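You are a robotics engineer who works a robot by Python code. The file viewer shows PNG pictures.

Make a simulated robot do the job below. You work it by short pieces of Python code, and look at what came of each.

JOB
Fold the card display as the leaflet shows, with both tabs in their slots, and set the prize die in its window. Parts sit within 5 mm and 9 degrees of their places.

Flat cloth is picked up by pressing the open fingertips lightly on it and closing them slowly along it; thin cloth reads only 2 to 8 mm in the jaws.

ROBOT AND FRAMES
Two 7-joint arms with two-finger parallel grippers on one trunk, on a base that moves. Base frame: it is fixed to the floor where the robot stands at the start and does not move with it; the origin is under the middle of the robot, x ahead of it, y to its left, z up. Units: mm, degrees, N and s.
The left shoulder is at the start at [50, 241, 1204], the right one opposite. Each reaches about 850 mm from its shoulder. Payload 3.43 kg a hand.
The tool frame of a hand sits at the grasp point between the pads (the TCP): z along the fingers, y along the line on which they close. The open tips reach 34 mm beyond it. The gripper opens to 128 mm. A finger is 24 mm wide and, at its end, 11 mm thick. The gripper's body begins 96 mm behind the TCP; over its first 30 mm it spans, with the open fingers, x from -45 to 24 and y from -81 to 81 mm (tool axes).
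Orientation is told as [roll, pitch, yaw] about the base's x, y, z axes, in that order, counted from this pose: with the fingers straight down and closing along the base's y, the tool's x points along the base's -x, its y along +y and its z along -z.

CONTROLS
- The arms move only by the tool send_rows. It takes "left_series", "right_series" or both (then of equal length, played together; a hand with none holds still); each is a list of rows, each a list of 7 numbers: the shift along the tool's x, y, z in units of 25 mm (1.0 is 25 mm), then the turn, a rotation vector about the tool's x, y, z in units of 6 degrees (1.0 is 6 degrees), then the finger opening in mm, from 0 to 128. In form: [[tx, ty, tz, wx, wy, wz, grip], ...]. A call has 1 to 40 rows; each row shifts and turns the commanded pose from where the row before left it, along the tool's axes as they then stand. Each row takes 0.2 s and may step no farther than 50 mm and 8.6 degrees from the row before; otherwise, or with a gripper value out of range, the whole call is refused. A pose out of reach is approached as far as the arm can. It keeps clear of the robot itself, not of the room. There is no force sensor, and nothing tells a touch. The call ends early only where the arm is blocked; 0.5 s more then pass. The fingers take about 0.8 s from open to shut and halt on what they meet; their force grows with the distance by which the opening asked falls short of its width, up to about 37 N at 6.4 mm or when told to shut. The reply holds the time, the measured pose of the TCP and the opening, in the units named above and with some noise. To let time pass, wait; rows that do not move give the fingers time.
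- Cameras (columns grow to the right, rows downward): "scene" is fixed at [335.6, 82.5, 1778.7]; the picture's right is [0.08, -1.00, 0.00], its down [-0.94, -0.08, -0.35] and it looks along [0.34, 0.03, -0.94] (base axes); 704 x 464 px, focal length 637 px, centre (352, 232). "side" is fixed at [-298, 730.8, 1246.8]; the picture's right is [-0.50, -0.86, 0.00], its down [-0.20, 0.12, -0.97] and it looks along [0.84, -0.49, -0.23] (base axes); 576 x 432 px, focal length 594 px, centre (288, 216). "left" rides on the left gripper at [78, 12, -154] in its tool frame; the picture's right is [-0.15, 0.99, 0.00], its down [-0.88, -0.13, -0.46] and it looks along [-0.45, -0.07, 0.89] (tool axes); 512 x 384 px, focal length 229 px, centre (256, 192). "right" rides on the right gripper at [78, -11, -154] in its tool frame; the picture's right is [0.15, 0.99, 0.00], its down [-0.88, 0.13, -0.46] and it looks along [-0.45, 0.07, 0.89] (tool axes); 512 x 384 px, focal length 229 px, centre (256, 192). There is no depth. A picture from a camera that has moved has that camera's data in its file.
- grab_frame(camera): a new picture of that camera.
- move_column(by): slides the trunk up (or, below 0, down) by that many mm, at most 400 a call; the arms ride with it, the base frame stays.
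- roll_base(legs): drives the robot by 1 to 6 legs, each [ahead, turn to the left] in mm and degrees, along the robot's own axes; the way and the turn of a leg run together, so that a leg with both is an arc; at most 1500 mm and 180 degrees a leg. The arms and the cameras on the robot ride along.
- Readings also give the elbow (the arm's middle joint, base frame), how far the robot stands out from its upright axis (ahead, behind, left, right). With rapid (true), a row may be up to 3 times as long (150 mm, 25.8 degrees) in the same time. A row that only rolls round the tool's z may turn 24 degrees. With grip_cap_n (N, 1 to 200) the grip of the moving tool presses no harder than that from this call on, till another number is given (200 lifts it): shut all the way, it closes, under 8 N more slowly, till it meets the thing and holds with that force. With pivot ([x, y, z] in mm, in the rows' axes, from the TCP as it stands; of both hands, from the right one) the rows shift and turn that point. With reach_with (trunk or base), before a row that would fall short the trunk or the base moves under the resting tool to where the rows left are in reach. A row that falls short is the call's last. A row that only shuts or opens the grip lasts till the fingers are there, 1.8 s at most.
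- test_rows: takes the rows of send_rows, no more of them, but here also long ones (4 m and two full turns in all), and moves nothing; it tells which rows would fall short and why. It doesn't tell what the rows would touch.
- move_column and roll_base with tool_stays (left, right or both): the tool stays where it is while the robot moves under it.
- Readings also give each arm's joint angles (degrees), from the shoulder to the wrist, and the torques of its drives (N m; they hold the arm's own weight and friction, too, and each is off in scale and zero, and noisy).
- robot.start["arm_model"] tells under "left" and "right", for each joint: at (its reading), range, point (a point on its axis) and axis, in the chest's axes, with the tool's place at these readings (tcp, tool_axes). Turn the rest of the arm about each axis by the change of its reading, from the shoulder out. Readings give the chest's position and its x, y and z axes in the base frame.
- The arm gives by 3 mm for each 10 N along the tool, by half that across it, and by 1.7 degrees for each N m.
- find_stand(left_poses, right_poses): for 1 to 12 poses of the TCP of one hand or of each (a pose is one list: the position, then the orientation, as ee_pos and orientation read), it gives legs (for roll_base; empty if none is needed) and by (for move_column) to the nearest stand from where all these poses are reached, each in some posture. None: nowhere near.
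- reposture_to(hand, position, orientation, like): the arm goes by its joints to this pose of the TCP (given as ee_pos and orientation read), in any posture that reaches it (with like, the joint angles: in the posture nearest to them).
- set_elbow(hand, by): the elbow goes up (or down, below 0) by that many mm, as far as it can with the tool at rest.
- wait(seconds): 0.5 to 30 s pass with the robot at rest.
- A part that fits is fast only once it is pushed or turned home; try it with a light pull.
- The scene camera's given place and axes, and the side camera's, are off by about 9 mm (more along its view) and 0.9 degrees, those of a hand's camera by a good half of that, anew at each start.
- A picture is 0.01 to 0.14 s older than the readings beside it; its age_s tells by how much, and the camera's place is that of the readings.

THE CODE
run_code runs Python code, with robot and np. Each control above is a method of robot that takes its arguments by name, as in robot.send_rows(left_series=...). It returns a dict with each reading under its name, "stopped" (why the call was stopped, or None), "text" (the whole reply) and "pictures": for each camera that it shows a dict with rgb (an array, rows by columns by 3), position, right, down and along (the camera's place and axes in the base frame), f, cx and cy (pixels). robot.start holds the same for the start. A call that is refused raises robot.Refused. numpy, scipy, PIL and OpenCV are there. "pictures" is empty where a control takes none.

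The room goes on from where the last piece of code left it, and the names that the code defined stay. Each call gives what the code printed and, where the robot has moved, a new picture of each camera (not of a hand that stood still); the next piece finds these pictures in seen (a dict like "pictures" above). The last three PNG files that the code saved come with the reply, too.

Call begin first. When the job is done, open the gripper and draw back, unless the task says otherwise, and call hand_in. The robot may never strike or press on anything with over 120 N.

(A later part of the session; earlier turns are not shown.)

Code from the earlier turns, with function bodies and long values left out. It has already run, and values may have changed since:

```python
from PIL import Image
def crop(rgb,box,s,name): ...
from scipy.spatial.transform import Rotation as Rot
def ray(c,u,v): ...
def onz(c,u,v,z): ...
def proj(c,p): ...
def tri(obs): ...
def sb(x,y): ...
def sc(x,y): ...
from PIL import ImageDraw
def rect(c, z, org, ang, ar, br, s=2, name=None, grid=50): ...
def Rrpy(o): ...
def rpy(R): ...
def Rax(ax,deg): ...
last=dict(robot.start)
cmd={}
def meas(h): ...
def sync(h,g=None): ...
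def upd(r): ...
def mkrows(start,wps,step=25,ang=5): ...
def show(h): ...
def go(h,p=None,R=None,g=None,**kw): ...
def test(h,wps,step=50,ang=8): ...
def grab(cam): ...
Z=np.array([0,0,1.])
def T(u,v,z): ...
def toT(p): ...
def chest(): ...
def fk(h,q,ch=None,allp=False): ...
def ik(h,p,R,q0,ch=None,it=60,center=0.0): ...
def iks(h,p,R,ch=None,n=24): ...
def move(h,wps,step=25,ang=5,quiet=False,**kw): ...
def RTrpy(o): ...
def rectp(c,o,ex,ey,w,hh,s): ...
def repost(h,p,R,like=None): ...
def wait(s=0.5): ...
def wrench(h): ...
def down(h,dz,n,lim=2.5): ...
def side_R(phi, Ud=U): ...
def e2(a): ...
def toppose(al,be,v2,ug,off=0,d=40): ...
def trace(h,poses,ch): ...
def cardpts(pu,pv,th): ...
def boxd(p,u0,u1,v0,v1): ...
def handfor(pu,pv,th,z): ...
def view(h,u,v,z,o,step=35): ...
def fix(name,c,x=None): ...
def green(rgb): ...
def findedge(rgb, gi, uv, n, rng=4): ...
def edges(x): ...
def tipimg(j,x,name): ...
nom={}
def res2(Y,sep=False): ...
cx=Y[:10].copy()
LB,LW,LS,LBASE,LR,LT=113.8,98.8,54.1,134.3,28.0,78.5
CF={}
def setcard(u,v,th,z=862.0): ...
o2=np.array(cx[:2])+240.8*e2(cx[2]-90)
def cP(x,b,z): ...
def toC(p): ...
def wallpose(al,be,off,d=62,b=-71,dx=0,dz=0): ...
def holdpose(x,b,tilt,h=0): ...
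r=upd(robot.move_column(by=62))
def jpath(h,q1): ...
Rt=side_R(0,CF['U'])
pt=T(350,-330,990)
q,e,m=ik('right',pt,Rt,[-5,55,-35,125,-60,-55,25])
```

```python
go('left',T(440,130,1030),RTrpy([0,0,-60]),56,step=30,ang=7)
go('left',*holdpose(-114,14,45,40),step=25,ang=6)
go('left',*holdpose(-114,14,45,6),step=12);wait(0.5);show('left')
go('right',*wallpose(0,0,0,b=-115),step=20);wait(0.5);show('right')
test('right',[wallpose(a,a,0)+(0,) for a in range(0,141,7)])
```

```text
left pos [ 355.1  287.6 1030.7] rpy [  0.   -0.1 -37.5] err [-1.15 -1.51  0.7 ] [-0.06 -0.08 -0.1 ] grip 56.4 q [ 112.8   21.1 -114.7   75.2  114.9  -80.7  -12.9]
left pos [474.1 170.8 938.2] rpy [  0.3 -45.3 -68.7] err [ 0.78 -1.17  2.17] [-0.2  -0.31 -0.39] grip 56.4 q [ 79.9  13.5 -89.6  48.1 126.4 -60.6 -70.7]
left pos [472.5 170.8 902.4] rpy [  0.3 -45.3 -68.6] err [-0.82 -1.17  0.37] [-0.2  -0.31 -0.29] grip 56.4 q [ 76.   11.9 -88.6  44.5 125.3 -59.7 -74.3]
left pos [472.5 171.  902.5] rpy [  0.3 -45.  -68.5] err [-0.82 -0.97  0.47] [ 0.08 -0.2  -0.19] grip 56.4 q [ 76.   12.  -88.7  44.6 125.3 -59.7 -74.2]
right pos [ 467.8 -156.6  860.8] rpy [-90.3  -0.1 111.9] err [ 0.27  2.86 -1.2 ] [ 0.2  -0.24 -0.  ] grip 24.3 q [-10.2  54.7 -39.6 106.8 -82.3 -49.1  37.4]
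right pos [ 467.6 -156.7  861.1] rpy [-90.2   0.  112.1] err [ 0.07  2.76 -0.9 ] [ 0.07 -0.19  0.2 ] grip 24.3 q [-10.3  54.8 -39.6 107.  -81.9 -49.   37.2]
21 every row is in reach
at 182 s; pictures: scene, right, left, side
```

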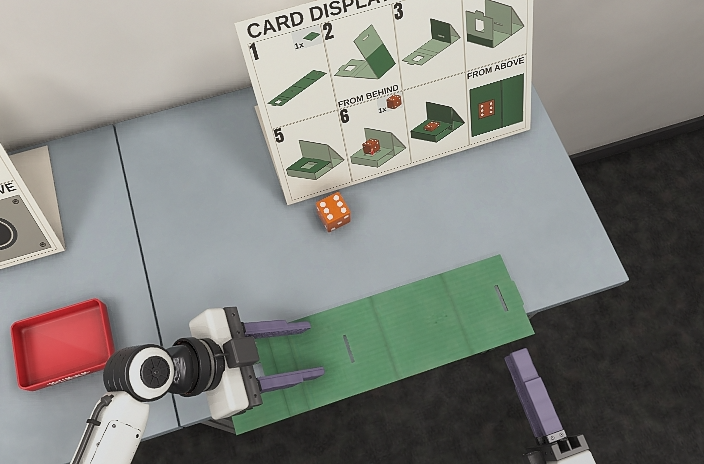

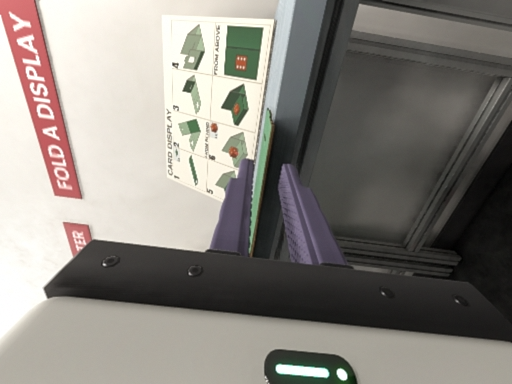

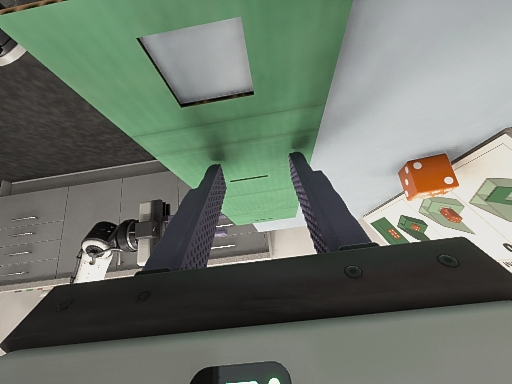

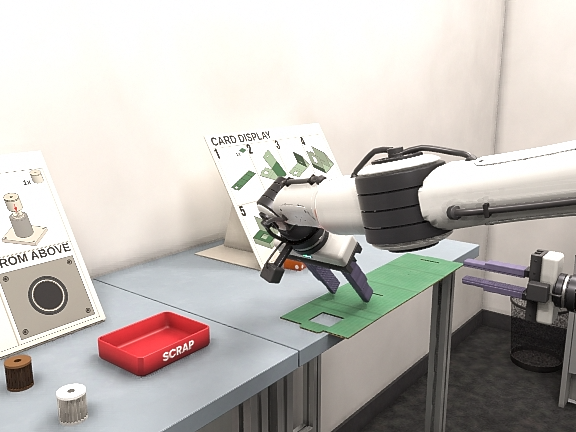

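```python
def tcpcam(nm,c):
    n=nom[nm];Mt=np.column_stack([n['right'],n['down'],n['along']]);M=np.column_stack([c['right'],c['down'],c['along']])
    R=M@np.linalg.inv(Mt);uu,_,vt=np.linalg.svd(R);R=uu@vt
    return c['position']-R@n['position'],R
def panels(al,be,fa,fb):
    # each: origin (x,z), direction angle, length, normal sign so that +n is the printed-up side of the flat card
    c1=LB*e2(al);c3=np.array([-LBASE,0]);c4=c3+LR*e2(180-fa)
    return {'base':(np.zeros(2),180,LBASE,-1),'back':(np.zeros(2),al,LB,1),'wall':(c1,be,LW,1),'riser':(c3,180-fa,LR,-1),'top':(c4,180-fb,LT,-1)}
def outlines(st,faces=(1.5,-1.5)):
    out=[]
    for k,(o,an,Ln,sg) in panels(*st).items():
        polys=[[(0,-65),(Ln,-65),(Ln,65),(0,65),(0,-65)]]
        rc=lambda s0,s1,h:[(s0,-h),(s1,-h),(s1,h),(s0,h),(s0,-h)]
        if k=='base':polys.append(rc(LS-2.3,LS+2.3,21))
        if k=='wall':polys+=[rc(Ln-29.1,Ln-22.9,21),rc(Ln,Ln+2.7,20)]
        if k=='top':polys+=[rc(19,62,21.5),[(Ln,-20),(Ln+7,-20),(Ln+11,-16),(Ln+11,16),(Ln+7,20),(Ln,20)]]
        for f in faces:
            for pl in polys:
                out.append((k,f,np.array([cP(*(lambda q:(q[0],b,q[1]))(o+s*e2(an)+f*sg*e2(an+90))) for s,b in pl])))
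    return out
def overlay(nm,c,st,box=None,s=3,name=None,faces=(1.5,-1.5),only=None,raw=False):
    cf=fix(nm,c);H,Wd=c['rgb'].shape[:2];box=box or (0,0,Wd,H)
    im=Image.fromarray(c['rgb']).crop(box).resize((int((box[2]-box[0])*s),int((box[3]-box[1])*s)),Image.BICUBIC);im0=im.copy();d=ImageDraw.Draw(im)
    for k,f,pl in outlines(st,faces):
        if only and k not in only:continue
        for p0,p1 in zip(pl[:-1],pl[1:]):
            if min((p0-cf['position'])@cf['along'],(p1-cf['position'])@cf['along'])<10:continue
            q=(proj(cf,np.array([p0,p1]))-box[:2])*s
            d.line([tuple(q[0]),tuple(q[1])],fill=(255,255,0) if f>0 else (255,60,255))
    if raw:
        W=Image.new('RGB',(im.width*2,im.height));W.paste(im0,(0,0));W.paste(im,(im.width,0));im=W
    if name:im.save(name)
    return im
def where(h):
    c=grab(h);p,R=tcpcam(h,c)
    print(h,'card frame: cmd',toC(cmd[h][0]),'read',toC(meas(h)[0]),'cam',toC(p),'rot err cam',np.degrees(Rot.from_matrix(R@cmd[h][1].T).as_rotvec())@np.column_stack([CF['X'],CF['U'],Z]))
    return c
Rc=where('right');Lc=where('left')
overlay('right',Rc,(0,0,0,0),(200,90,340,270),5,'a.png',raw=True)
overlay('left',Lc,(0,0,0,0),(90,0,380,250),3.5,'b.png',faces=(1.5,))
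go('left',*holdpose(-114,14,45,2),step=4,quiet=True)
down('left',1.0,9,lim=3.3)
```

```text
right card frame: cmd [ 175.8 -115.     0. ] read [ 173.26 -113.9    -0.9 ] cam [ 176.64 -113.61    1.03] rot err cam [ 0.12  0.01 -0.04]
left card frame: cmd [-129.56   14.     40.03] read [-128.96   12.87   40.5 ] cam [-129.44   13.11   39.42] rot err cam [ 0.18 -0.14 -0.13]
cmd z 897.0 meas 897.4 e 0.4 [18.43 -0.21  4.27  0.48  0.53  0.38  0.07]
cmd z 896.0 meas 896.7 e 0.7 [18.38 -0.59  4.21  0.56  0.49  0.38  0.07]
cmd z 895.0 meas 896.1 e 1.1 [17.92 -1.13  4.08  0.63  0.48  0.37  0.05]
cmd z 894.0 meas 895.9 e 1.9 [16.67 -1.12  3.55  0.25  0.23  0.25  0.04]
cmd z 893.0 meas 895.8 e 2.8 [15.39 -0.28  2.64  0.6   0.03 -0.1   0.  ]
cmd z 892.0 meas 895.8 e 3.8 [15.96 -0.76  2.87  0.03 -0.06  0.17  0.  ]
at 188 s; pictures: scene, left, side, a.png, b.png
```

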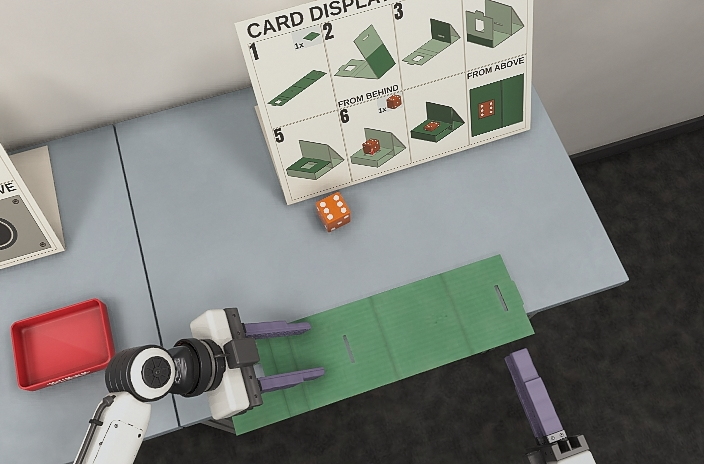

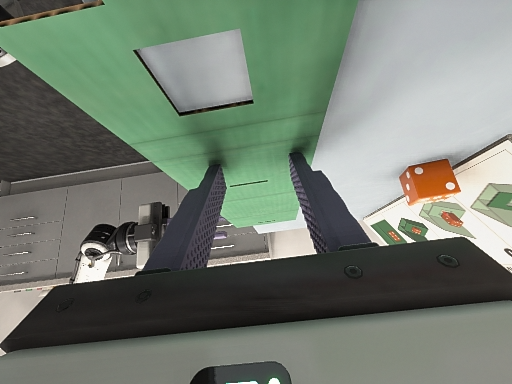

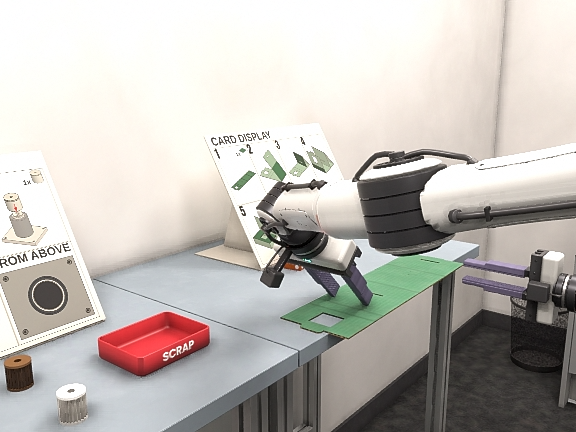

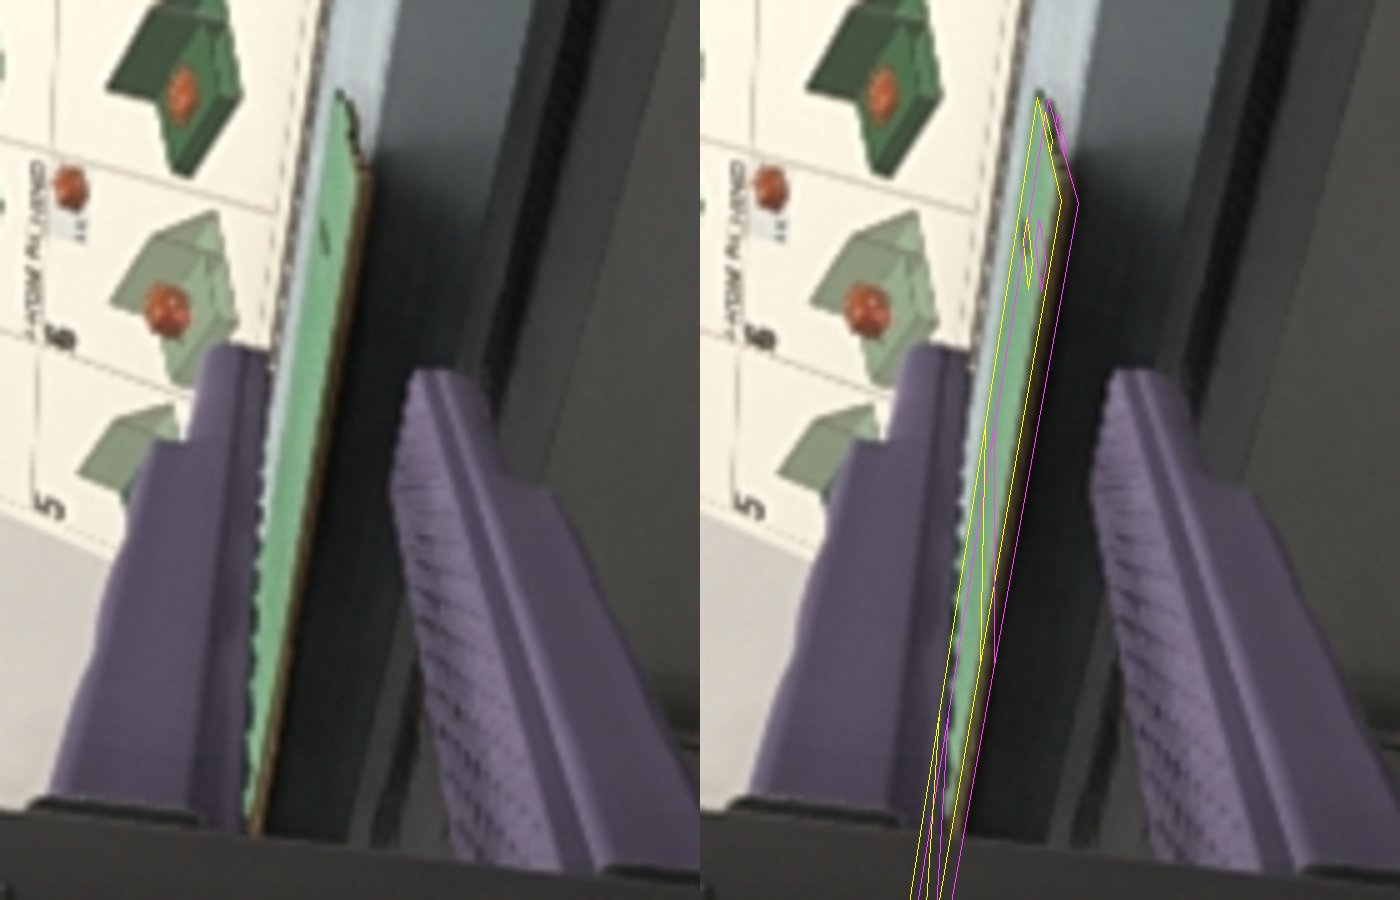

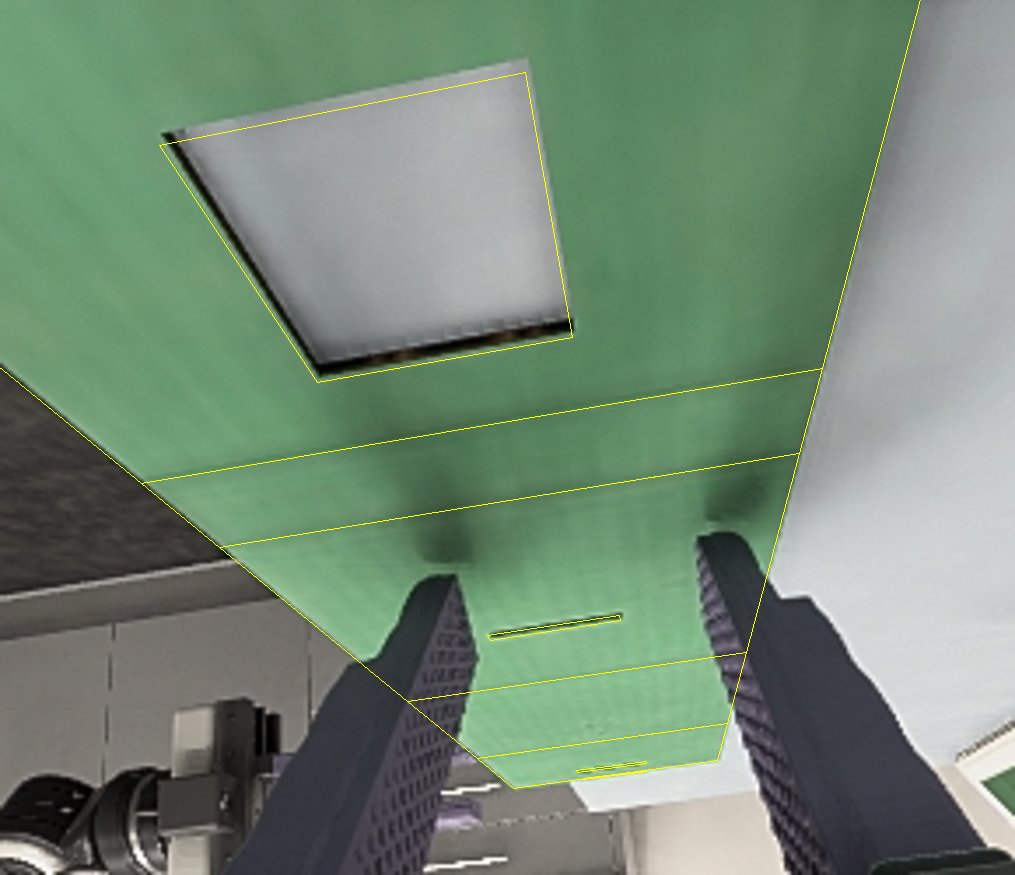

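```python
go('left',cmd['left'][0]-Z*1.5,quiet=True)
go('right',*wallpose(0,0,0,b=-72),step=8);wait(0.5)
Rc=where('right')
overlay('right',Rc,(0,0,0,0),(200,90,340,270),5,'a.png',raw=True)
go('right',g=0,grip_cap_n=30);wait(1.0);show('right')
Rc=where('right');Sc=grab('scene')
overlay('right',Rc,(0,0,0,0),(200,90,340,270),5,'b.png',raw=True)
overlay('scene',Sc,(0,0,0,0),(300,230,580,420),4,'c.png',faces=(1.5,))
```

```text
right pos [ 507.5 -143.8  861.6] rpy [-90.3   0.  112. ] err [ 0.07 -0.38 -0.4 ] [ 0.11 -0.28  0.1 ] grip 24.3 q [ -3.5  51.2 -39.2 101.3 -80.1 -43.4  36.3]
right card frame: cmd [175.8 -72.    0. ] read [175.95 -72.09  -0.3 ] cam [177.29 -69.82  -0.24] rot err cam [ 0.18 -0.09 -0.02]
right pos [ 507.2 -143.8  861.6] rpy [-90.3  -0.1 111.9] err [-0.23 -0.38 -0.4 ] [ 0.2  -0.24 -0.  ] grip 1.8 q [ -3.6  51.2 -39.1 101.3 -80.2 -43.5  36.4]
right pos [ 507.2 -143.8  861.6] rpy [-90.3  -0.1 111.9] err [-0.23 -0.38 -0.4 ] [ 0.2  -0.24 -0.  ] grip 1.8 q [ -3.6  51.2 -39.1 101.3 -80.1 -43.4  36.3]
right card frame: cmd [175.8 -72.    0. ] read [176.06 -72.35  -0.4 ] cam [177.42 -70.13  -0.31] rot err cam [ 0.19 -0.08 -0.09]
at 193 s; pictures: scene, right, side, a.png, b.png, c.png
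```

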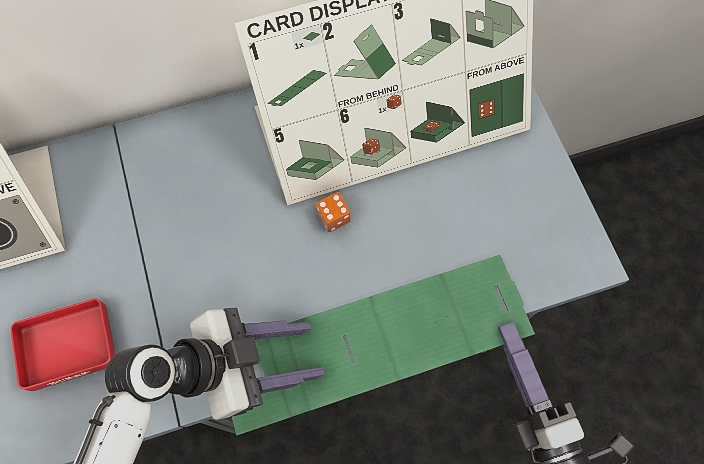

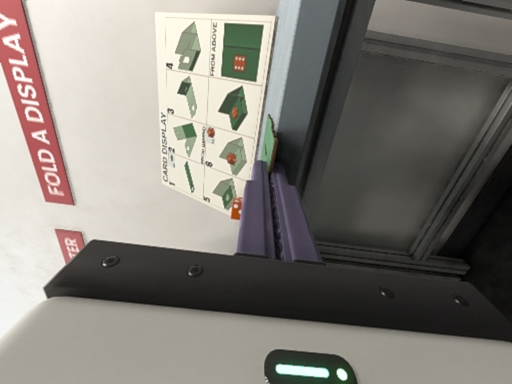

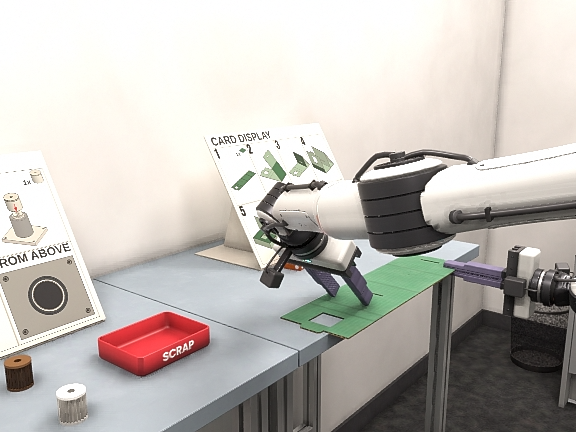

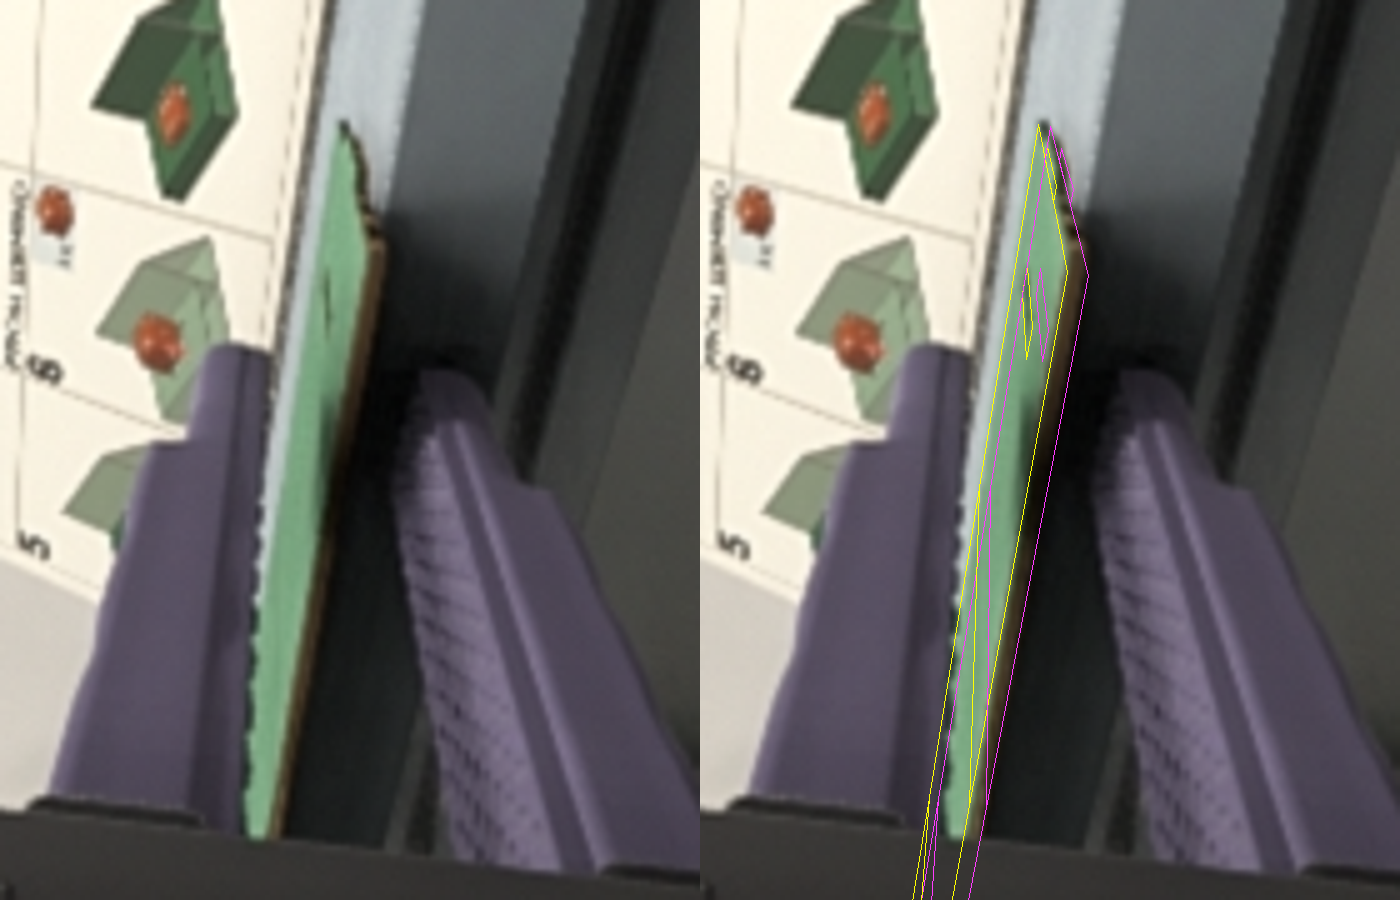

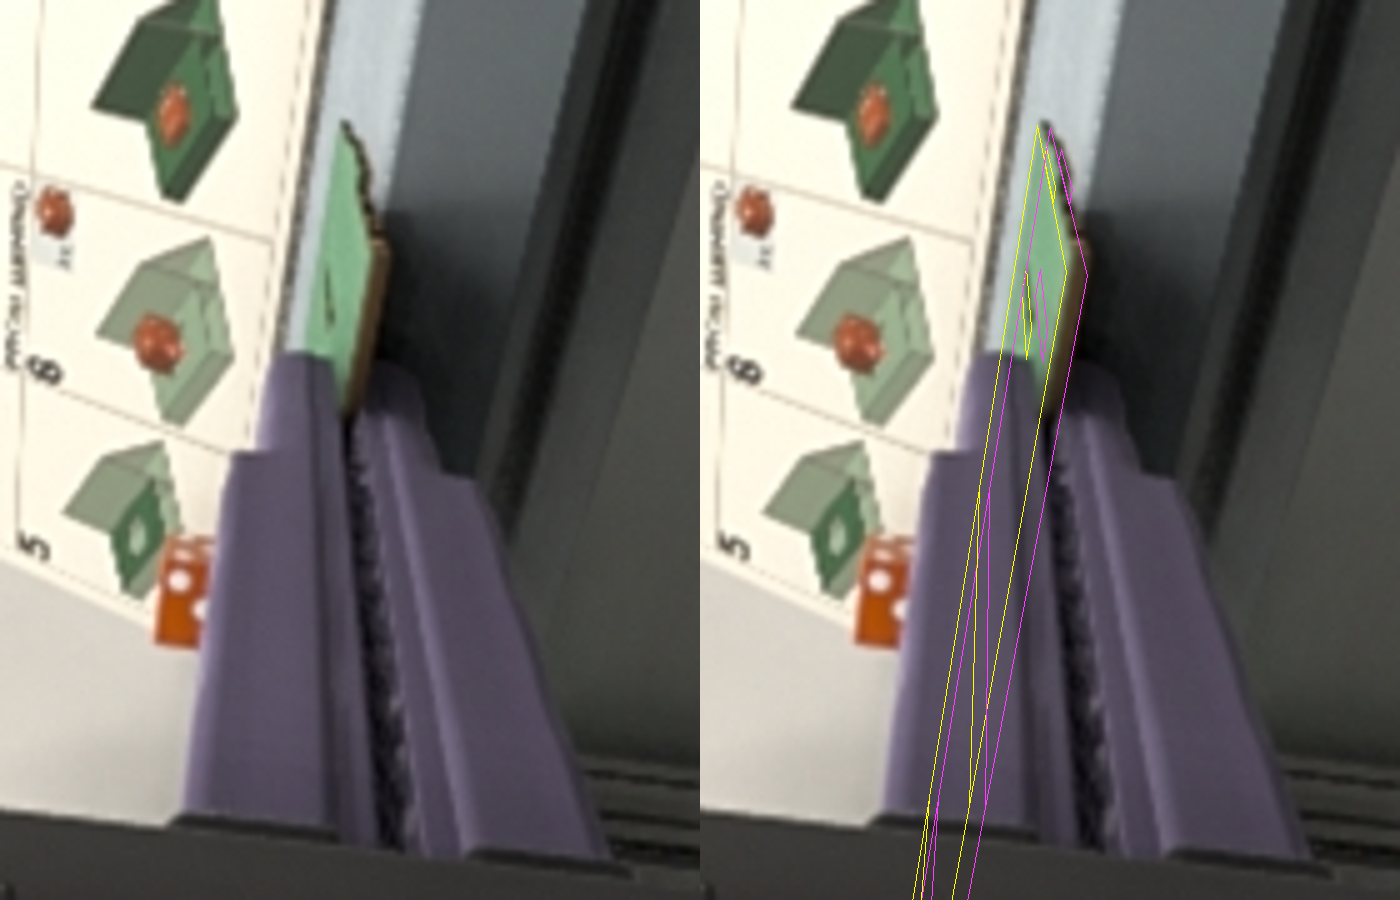

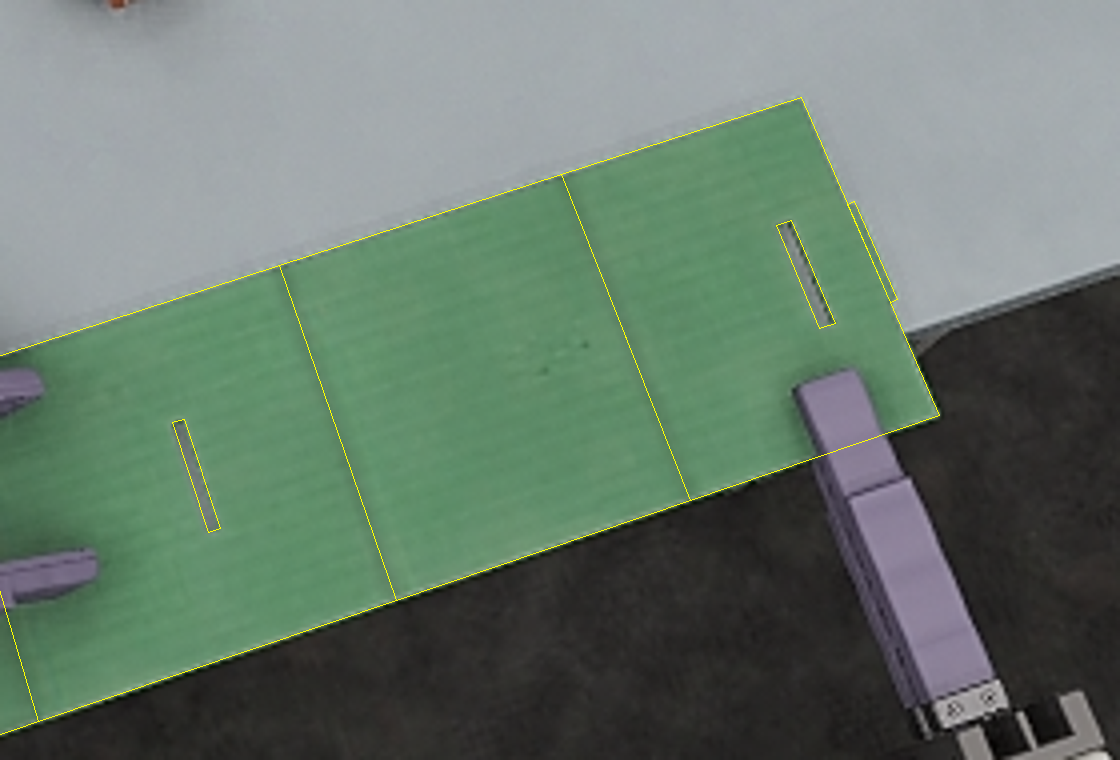

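```python
def look(st,tag=''):
    wait(0.5)
    Sc=grab('scene');Dc=grab('side');Lc=grab('left')
    overlay('scene',Sc,st,(200,200,560,450),3,'a.png',faces=(1.5,))
    overlay('side',Dc,st,(270,120,520,350),4,'b.png',faces=(1.5,))
    overlay('left',Lc,st,(130,100,370,270),4,'c.png',faces=(1.5,))
    for h in('left','right'):print(h,toC(meas(h)[0])-toC(cmd[h][0]),last[h+'_grip_width'],last[h+'_joint torques'])
    return Sc,Dc,Lc
move('right',[wallpose(a,a,0,b=-72)+(0,) for a in np.arange(3,46,3)])
_=look((45,45,0,0))
```

```text
right pos [488.9 -97.6 987.3] rpy [-89.9  45.2 112. ] err [ 0.68 -1.95  0.99] [-0.21 -0.01  0.03] grip 1.8 q [  6.1  59.  -42.5 125.7 -49.6 -53.2 -37.8]
left [ 0.65 -0.18  5.37] 56.2 [13.94, -0.94, 2.01, 0.44, -0.37, 0.14, -0.01]
right [ 2.1  -0.01  0.89] 1.8 [8.67, 8.42, 5.42, 2.91, -1.13, 0.23, 0.02]
at 197 s; pictures: scene, right, side, a.png, b.png, c.png
```

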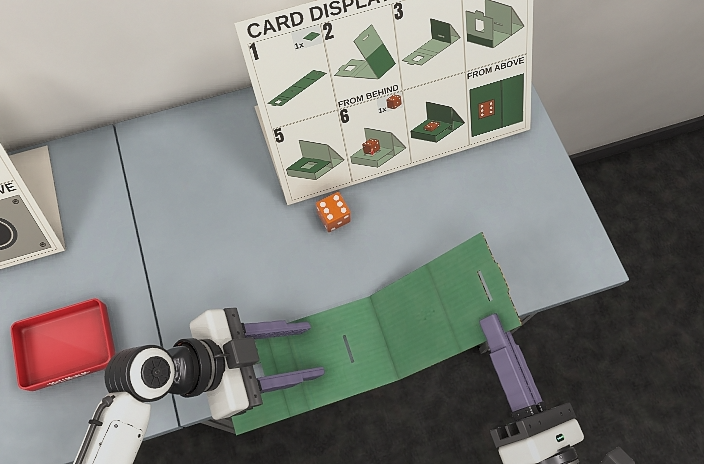

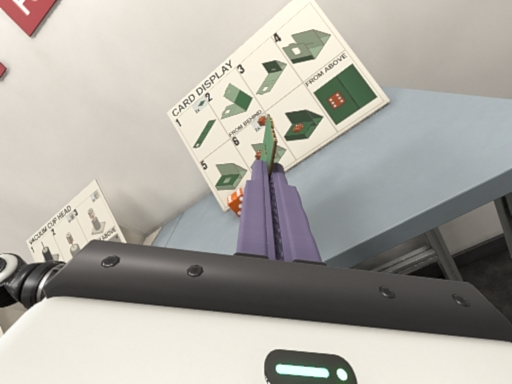

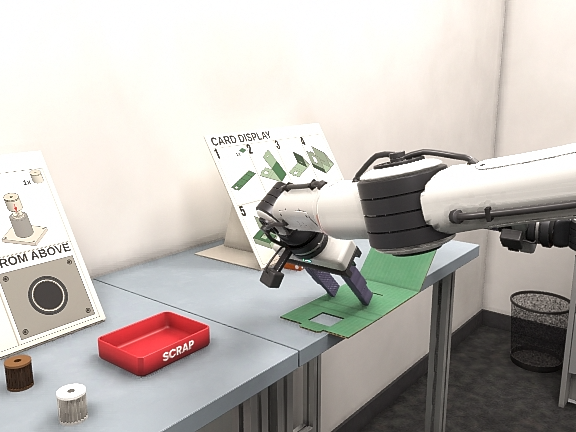

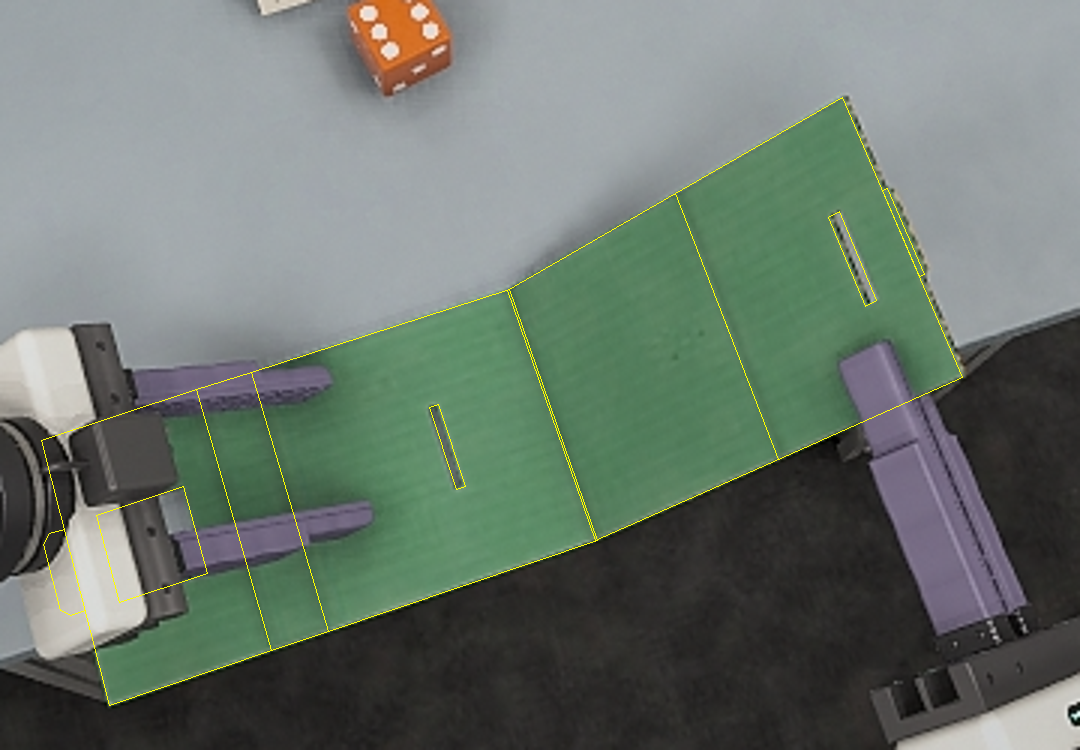

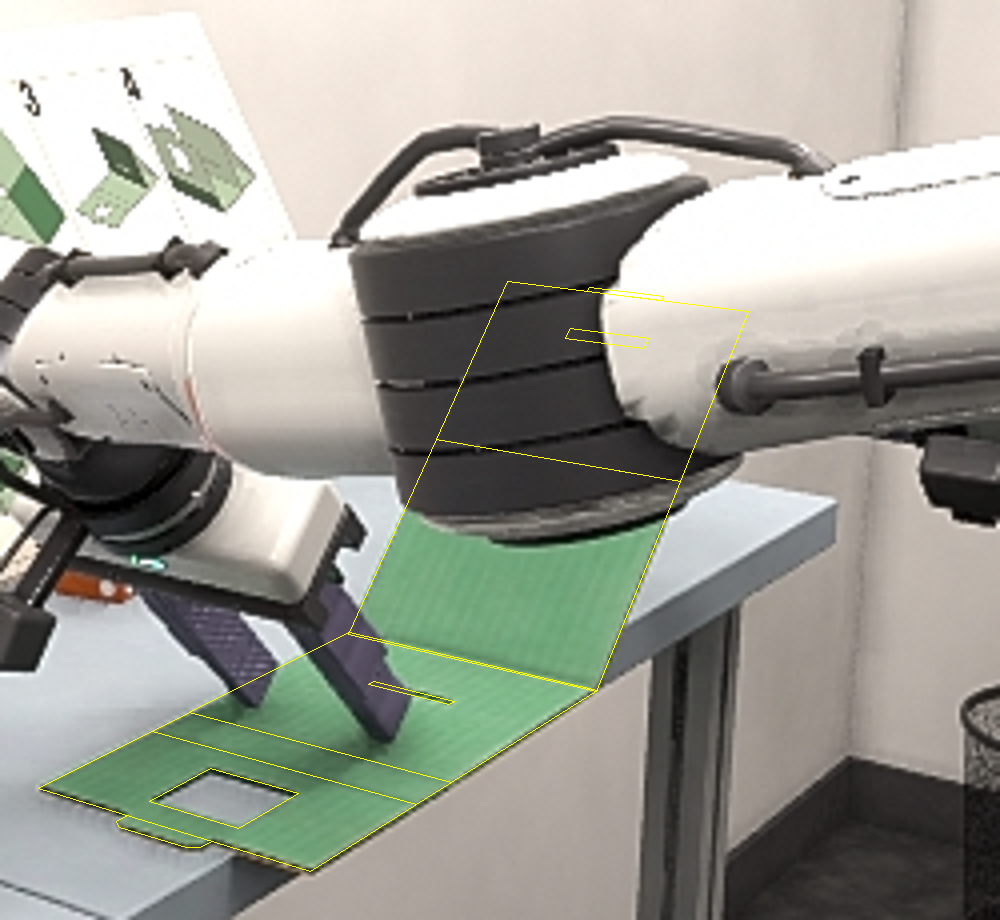

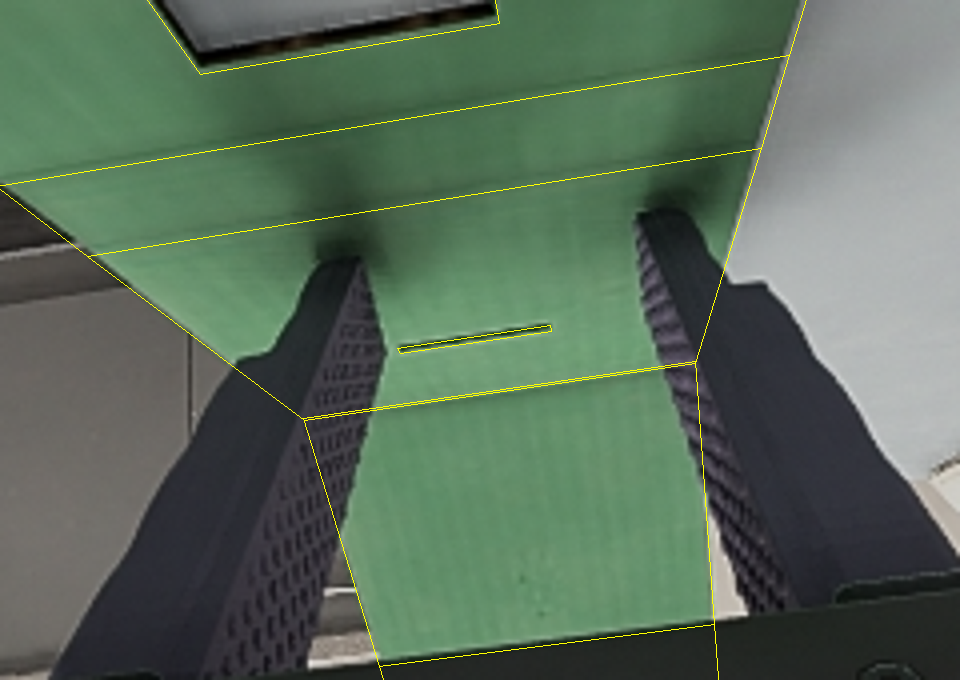

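```python
move('right',[wallpose(a,a,0,b=-72)+(0,) for a in np.arange(48,121,3)])
_=look((120,120,0,0))
```

```text
right pos [ 408.7  100.3 1016.3] rpy [ 90.1  59.8 -68.4] err [-0.37 -0.95  2.05] [-0.17 -0.12 -0.39] grip 1.8 q [  34.9   24.4  -73.6  118.6  -47.1  -82.5 -132.8]
left [ 0.97 -0.2   5.37] 56.0 [14.28, -0.79, 2.01, -0.23, -0.41, 0.25, 0.07]
right [ 0.89 -0.86  2.15] 1.8 [12.2, -1.06, 4.35, 3.45, -1.28, 0.49, -0.03]
at 203 s; pictures: scene, right, side, a.png, b.png, c.png
```

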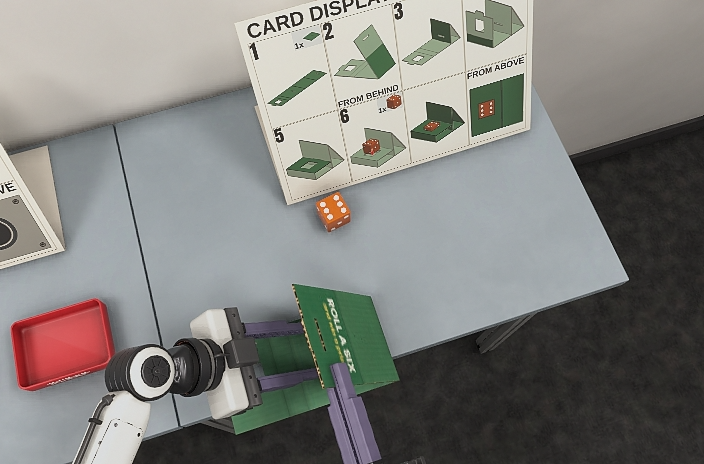

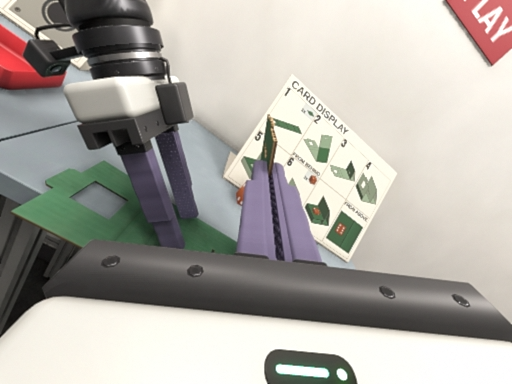

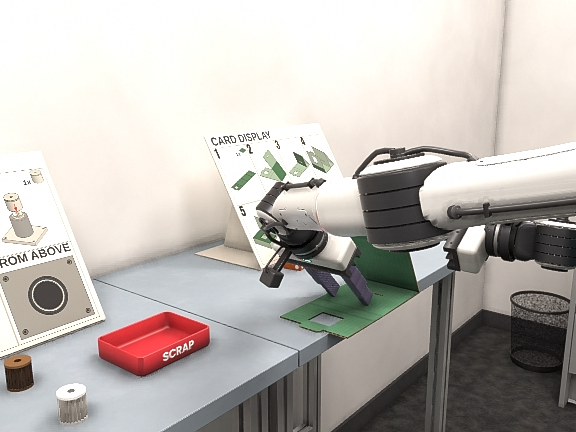

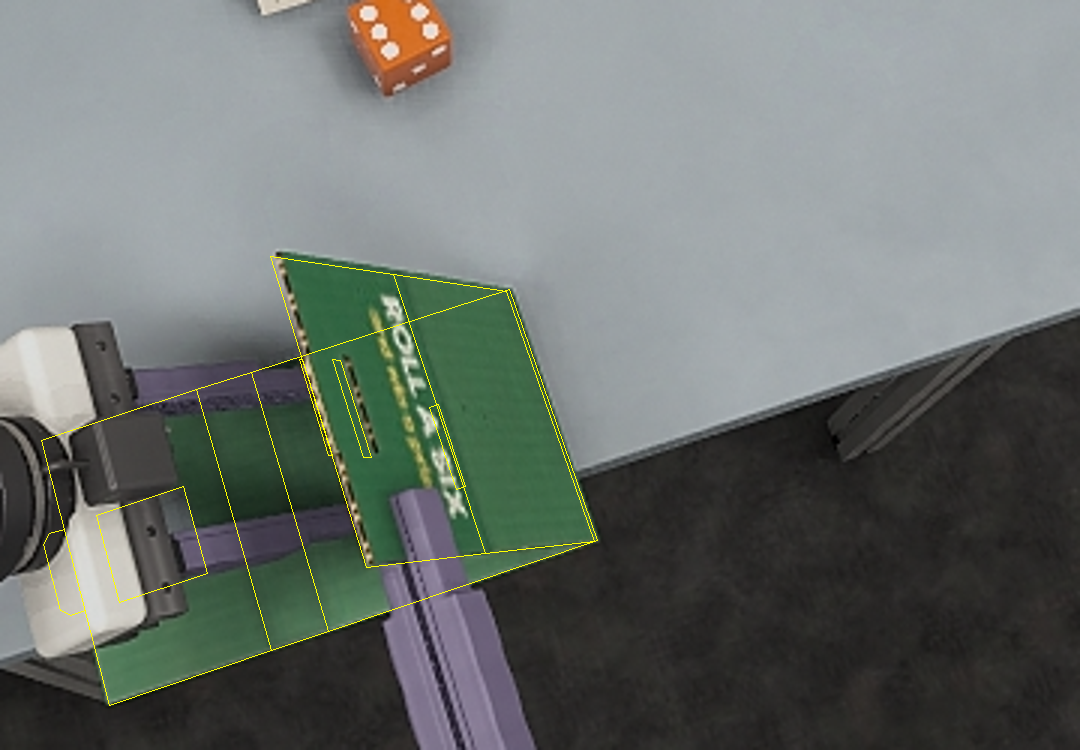

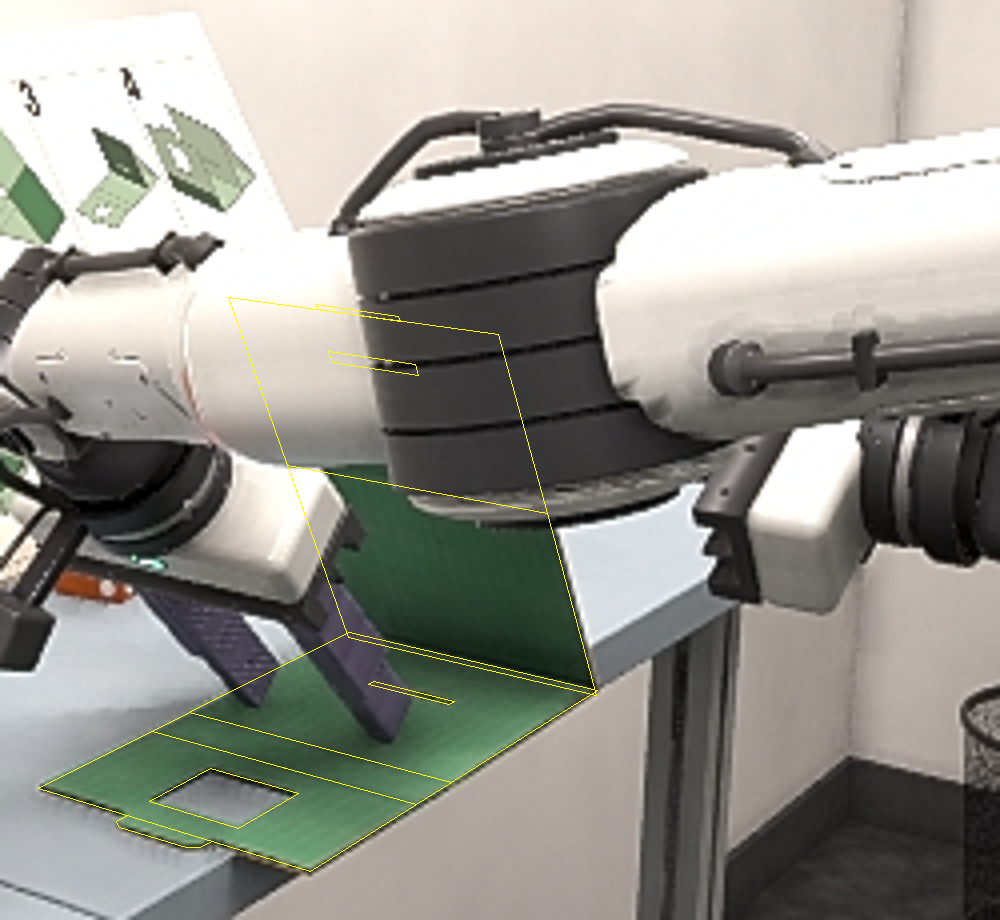

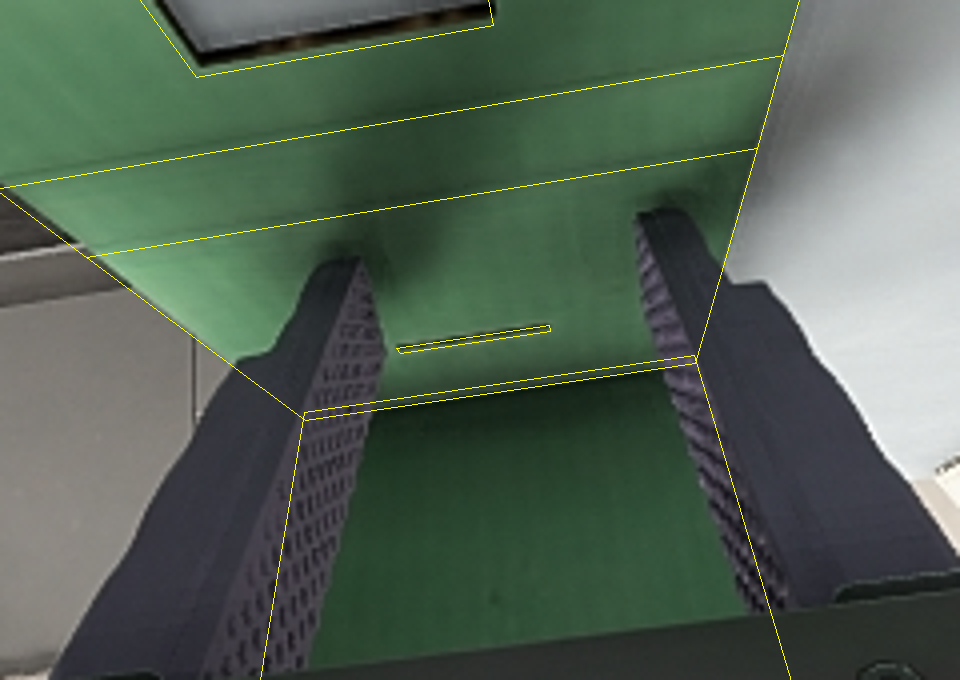

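```python
p,R=cmd['right'][:2]
move('right',[(p,R,g) for g in(6,12,20,30,40,50,60,70)],grip_cap_n=200)
wait(1.0)
Rc=grab('right');Sc=grab('scene')
overlay('right',Rc,(120,120,0,0),(130,70,400,290),4,'a.png')
overlay('scene',Sc,(120,120,0,0),(230,250,450,450),4,'b.png')
```

```text
right pos [ 408.3  100.2 1016.6] rpy [ 90.1  59.9 -68. ] err [-0.77 -1.05  2.35] [-0.07 -0.08  0.01] grip 70.5 q [  34.9   24.7  -73.5  118.9  -46.9  -82.2 -132.7]
at 206 s; pictures: scene, right, side, a.png, b.png
```

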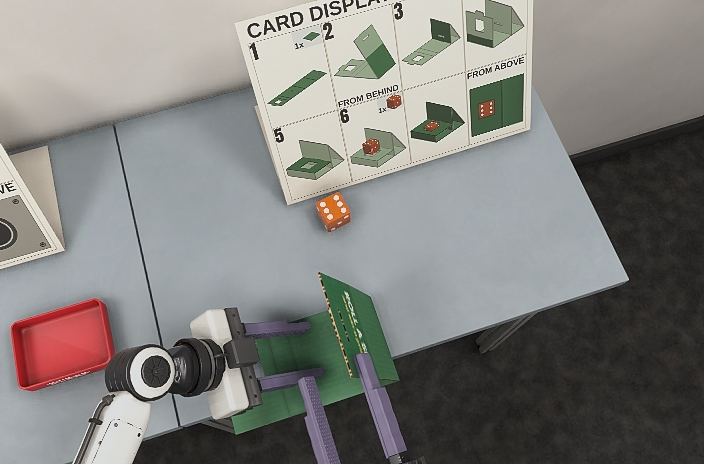

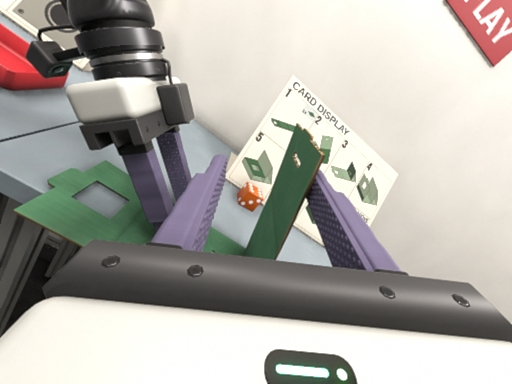

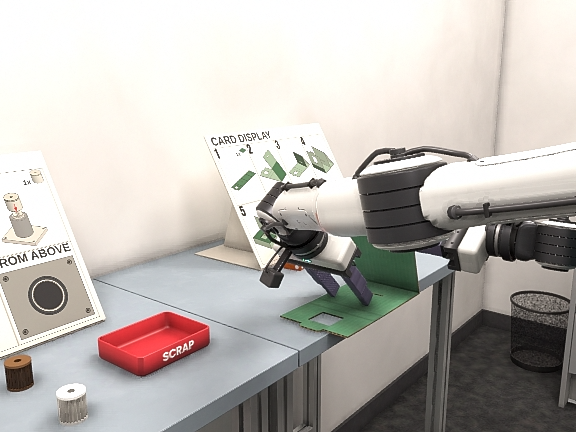

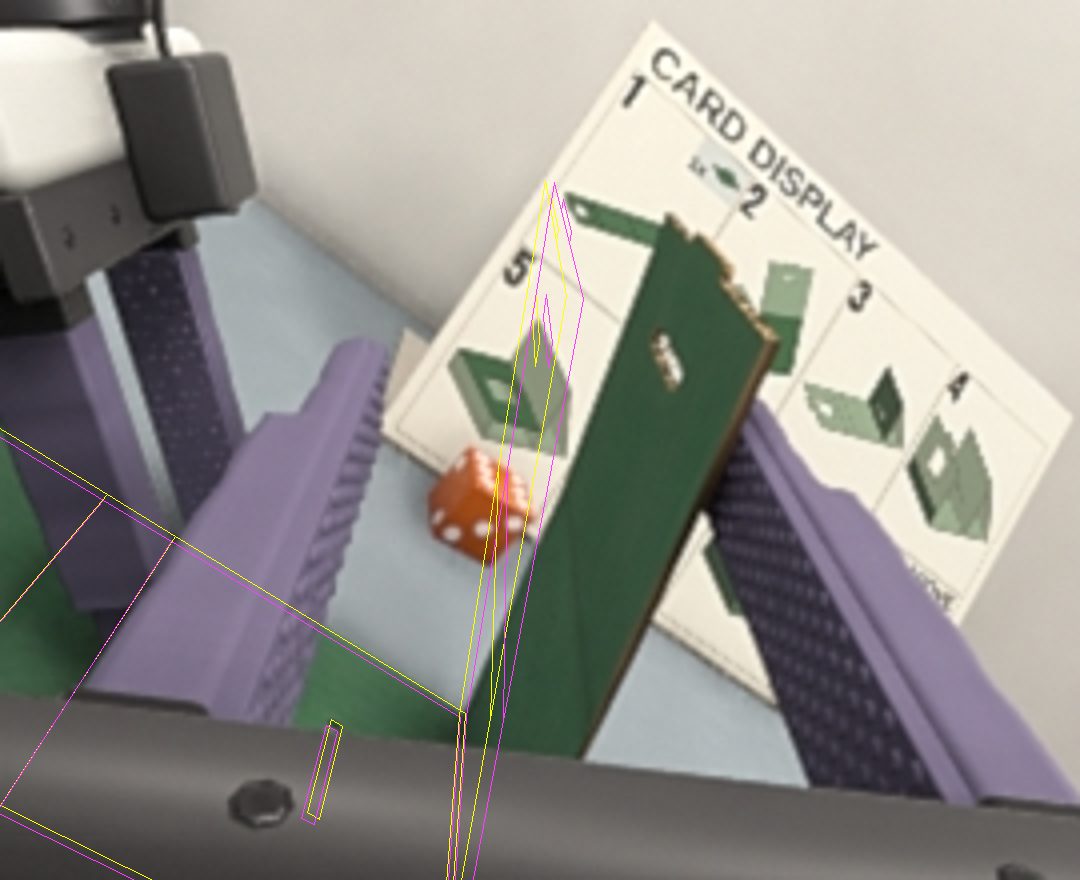

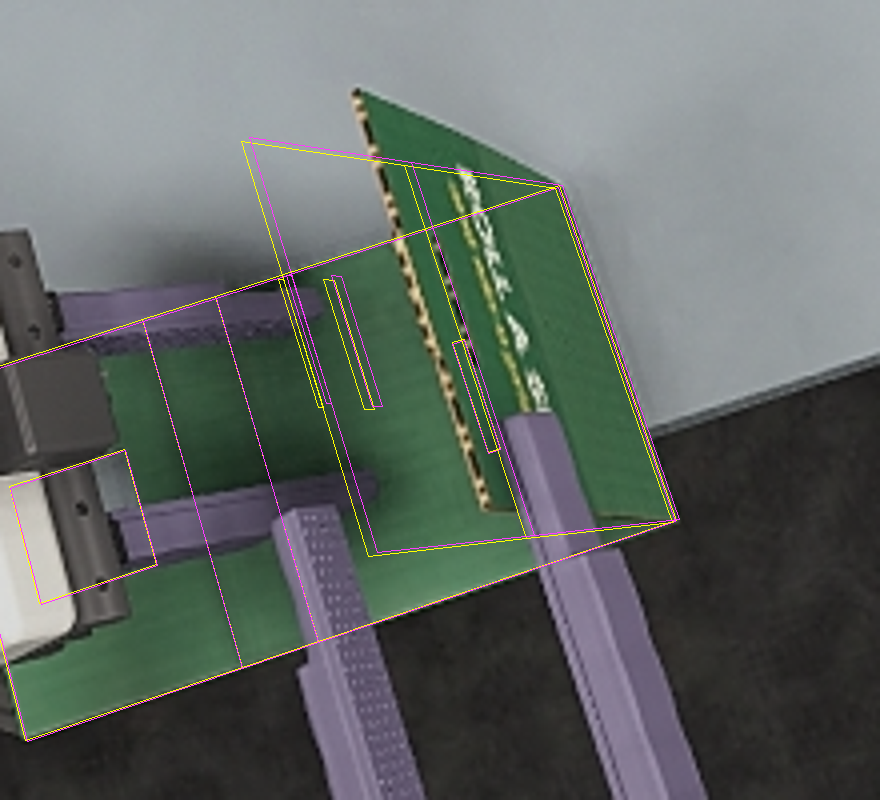

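```python
move('right',[wallpose(a,a,0,b=-72)+(70,) for a in np.arange(117,95,-3)])
wait(1.0)
Rc=grab('right');Sc=grab('scene')
overlay('right',Rc,(96,96,0,0),(130,70,400,290),4,'a.png')
overlay('scene',Sc,(96,96,0,0),(230,230,450,450),4,'b.png')
```

```text
right pos [ 435.7   34.8 1039.1] rpy [ 89.9  84.  -68.2] err [ 0.7  -1.94  2.26] [-0.    0.01 -0.  ] grip 70.5 q [  30.2   36.9  -63.7  128.9  -41.7  -76.1 -110.7]
at 209 s; pictures: scene, right, side, a.png, b.png
```

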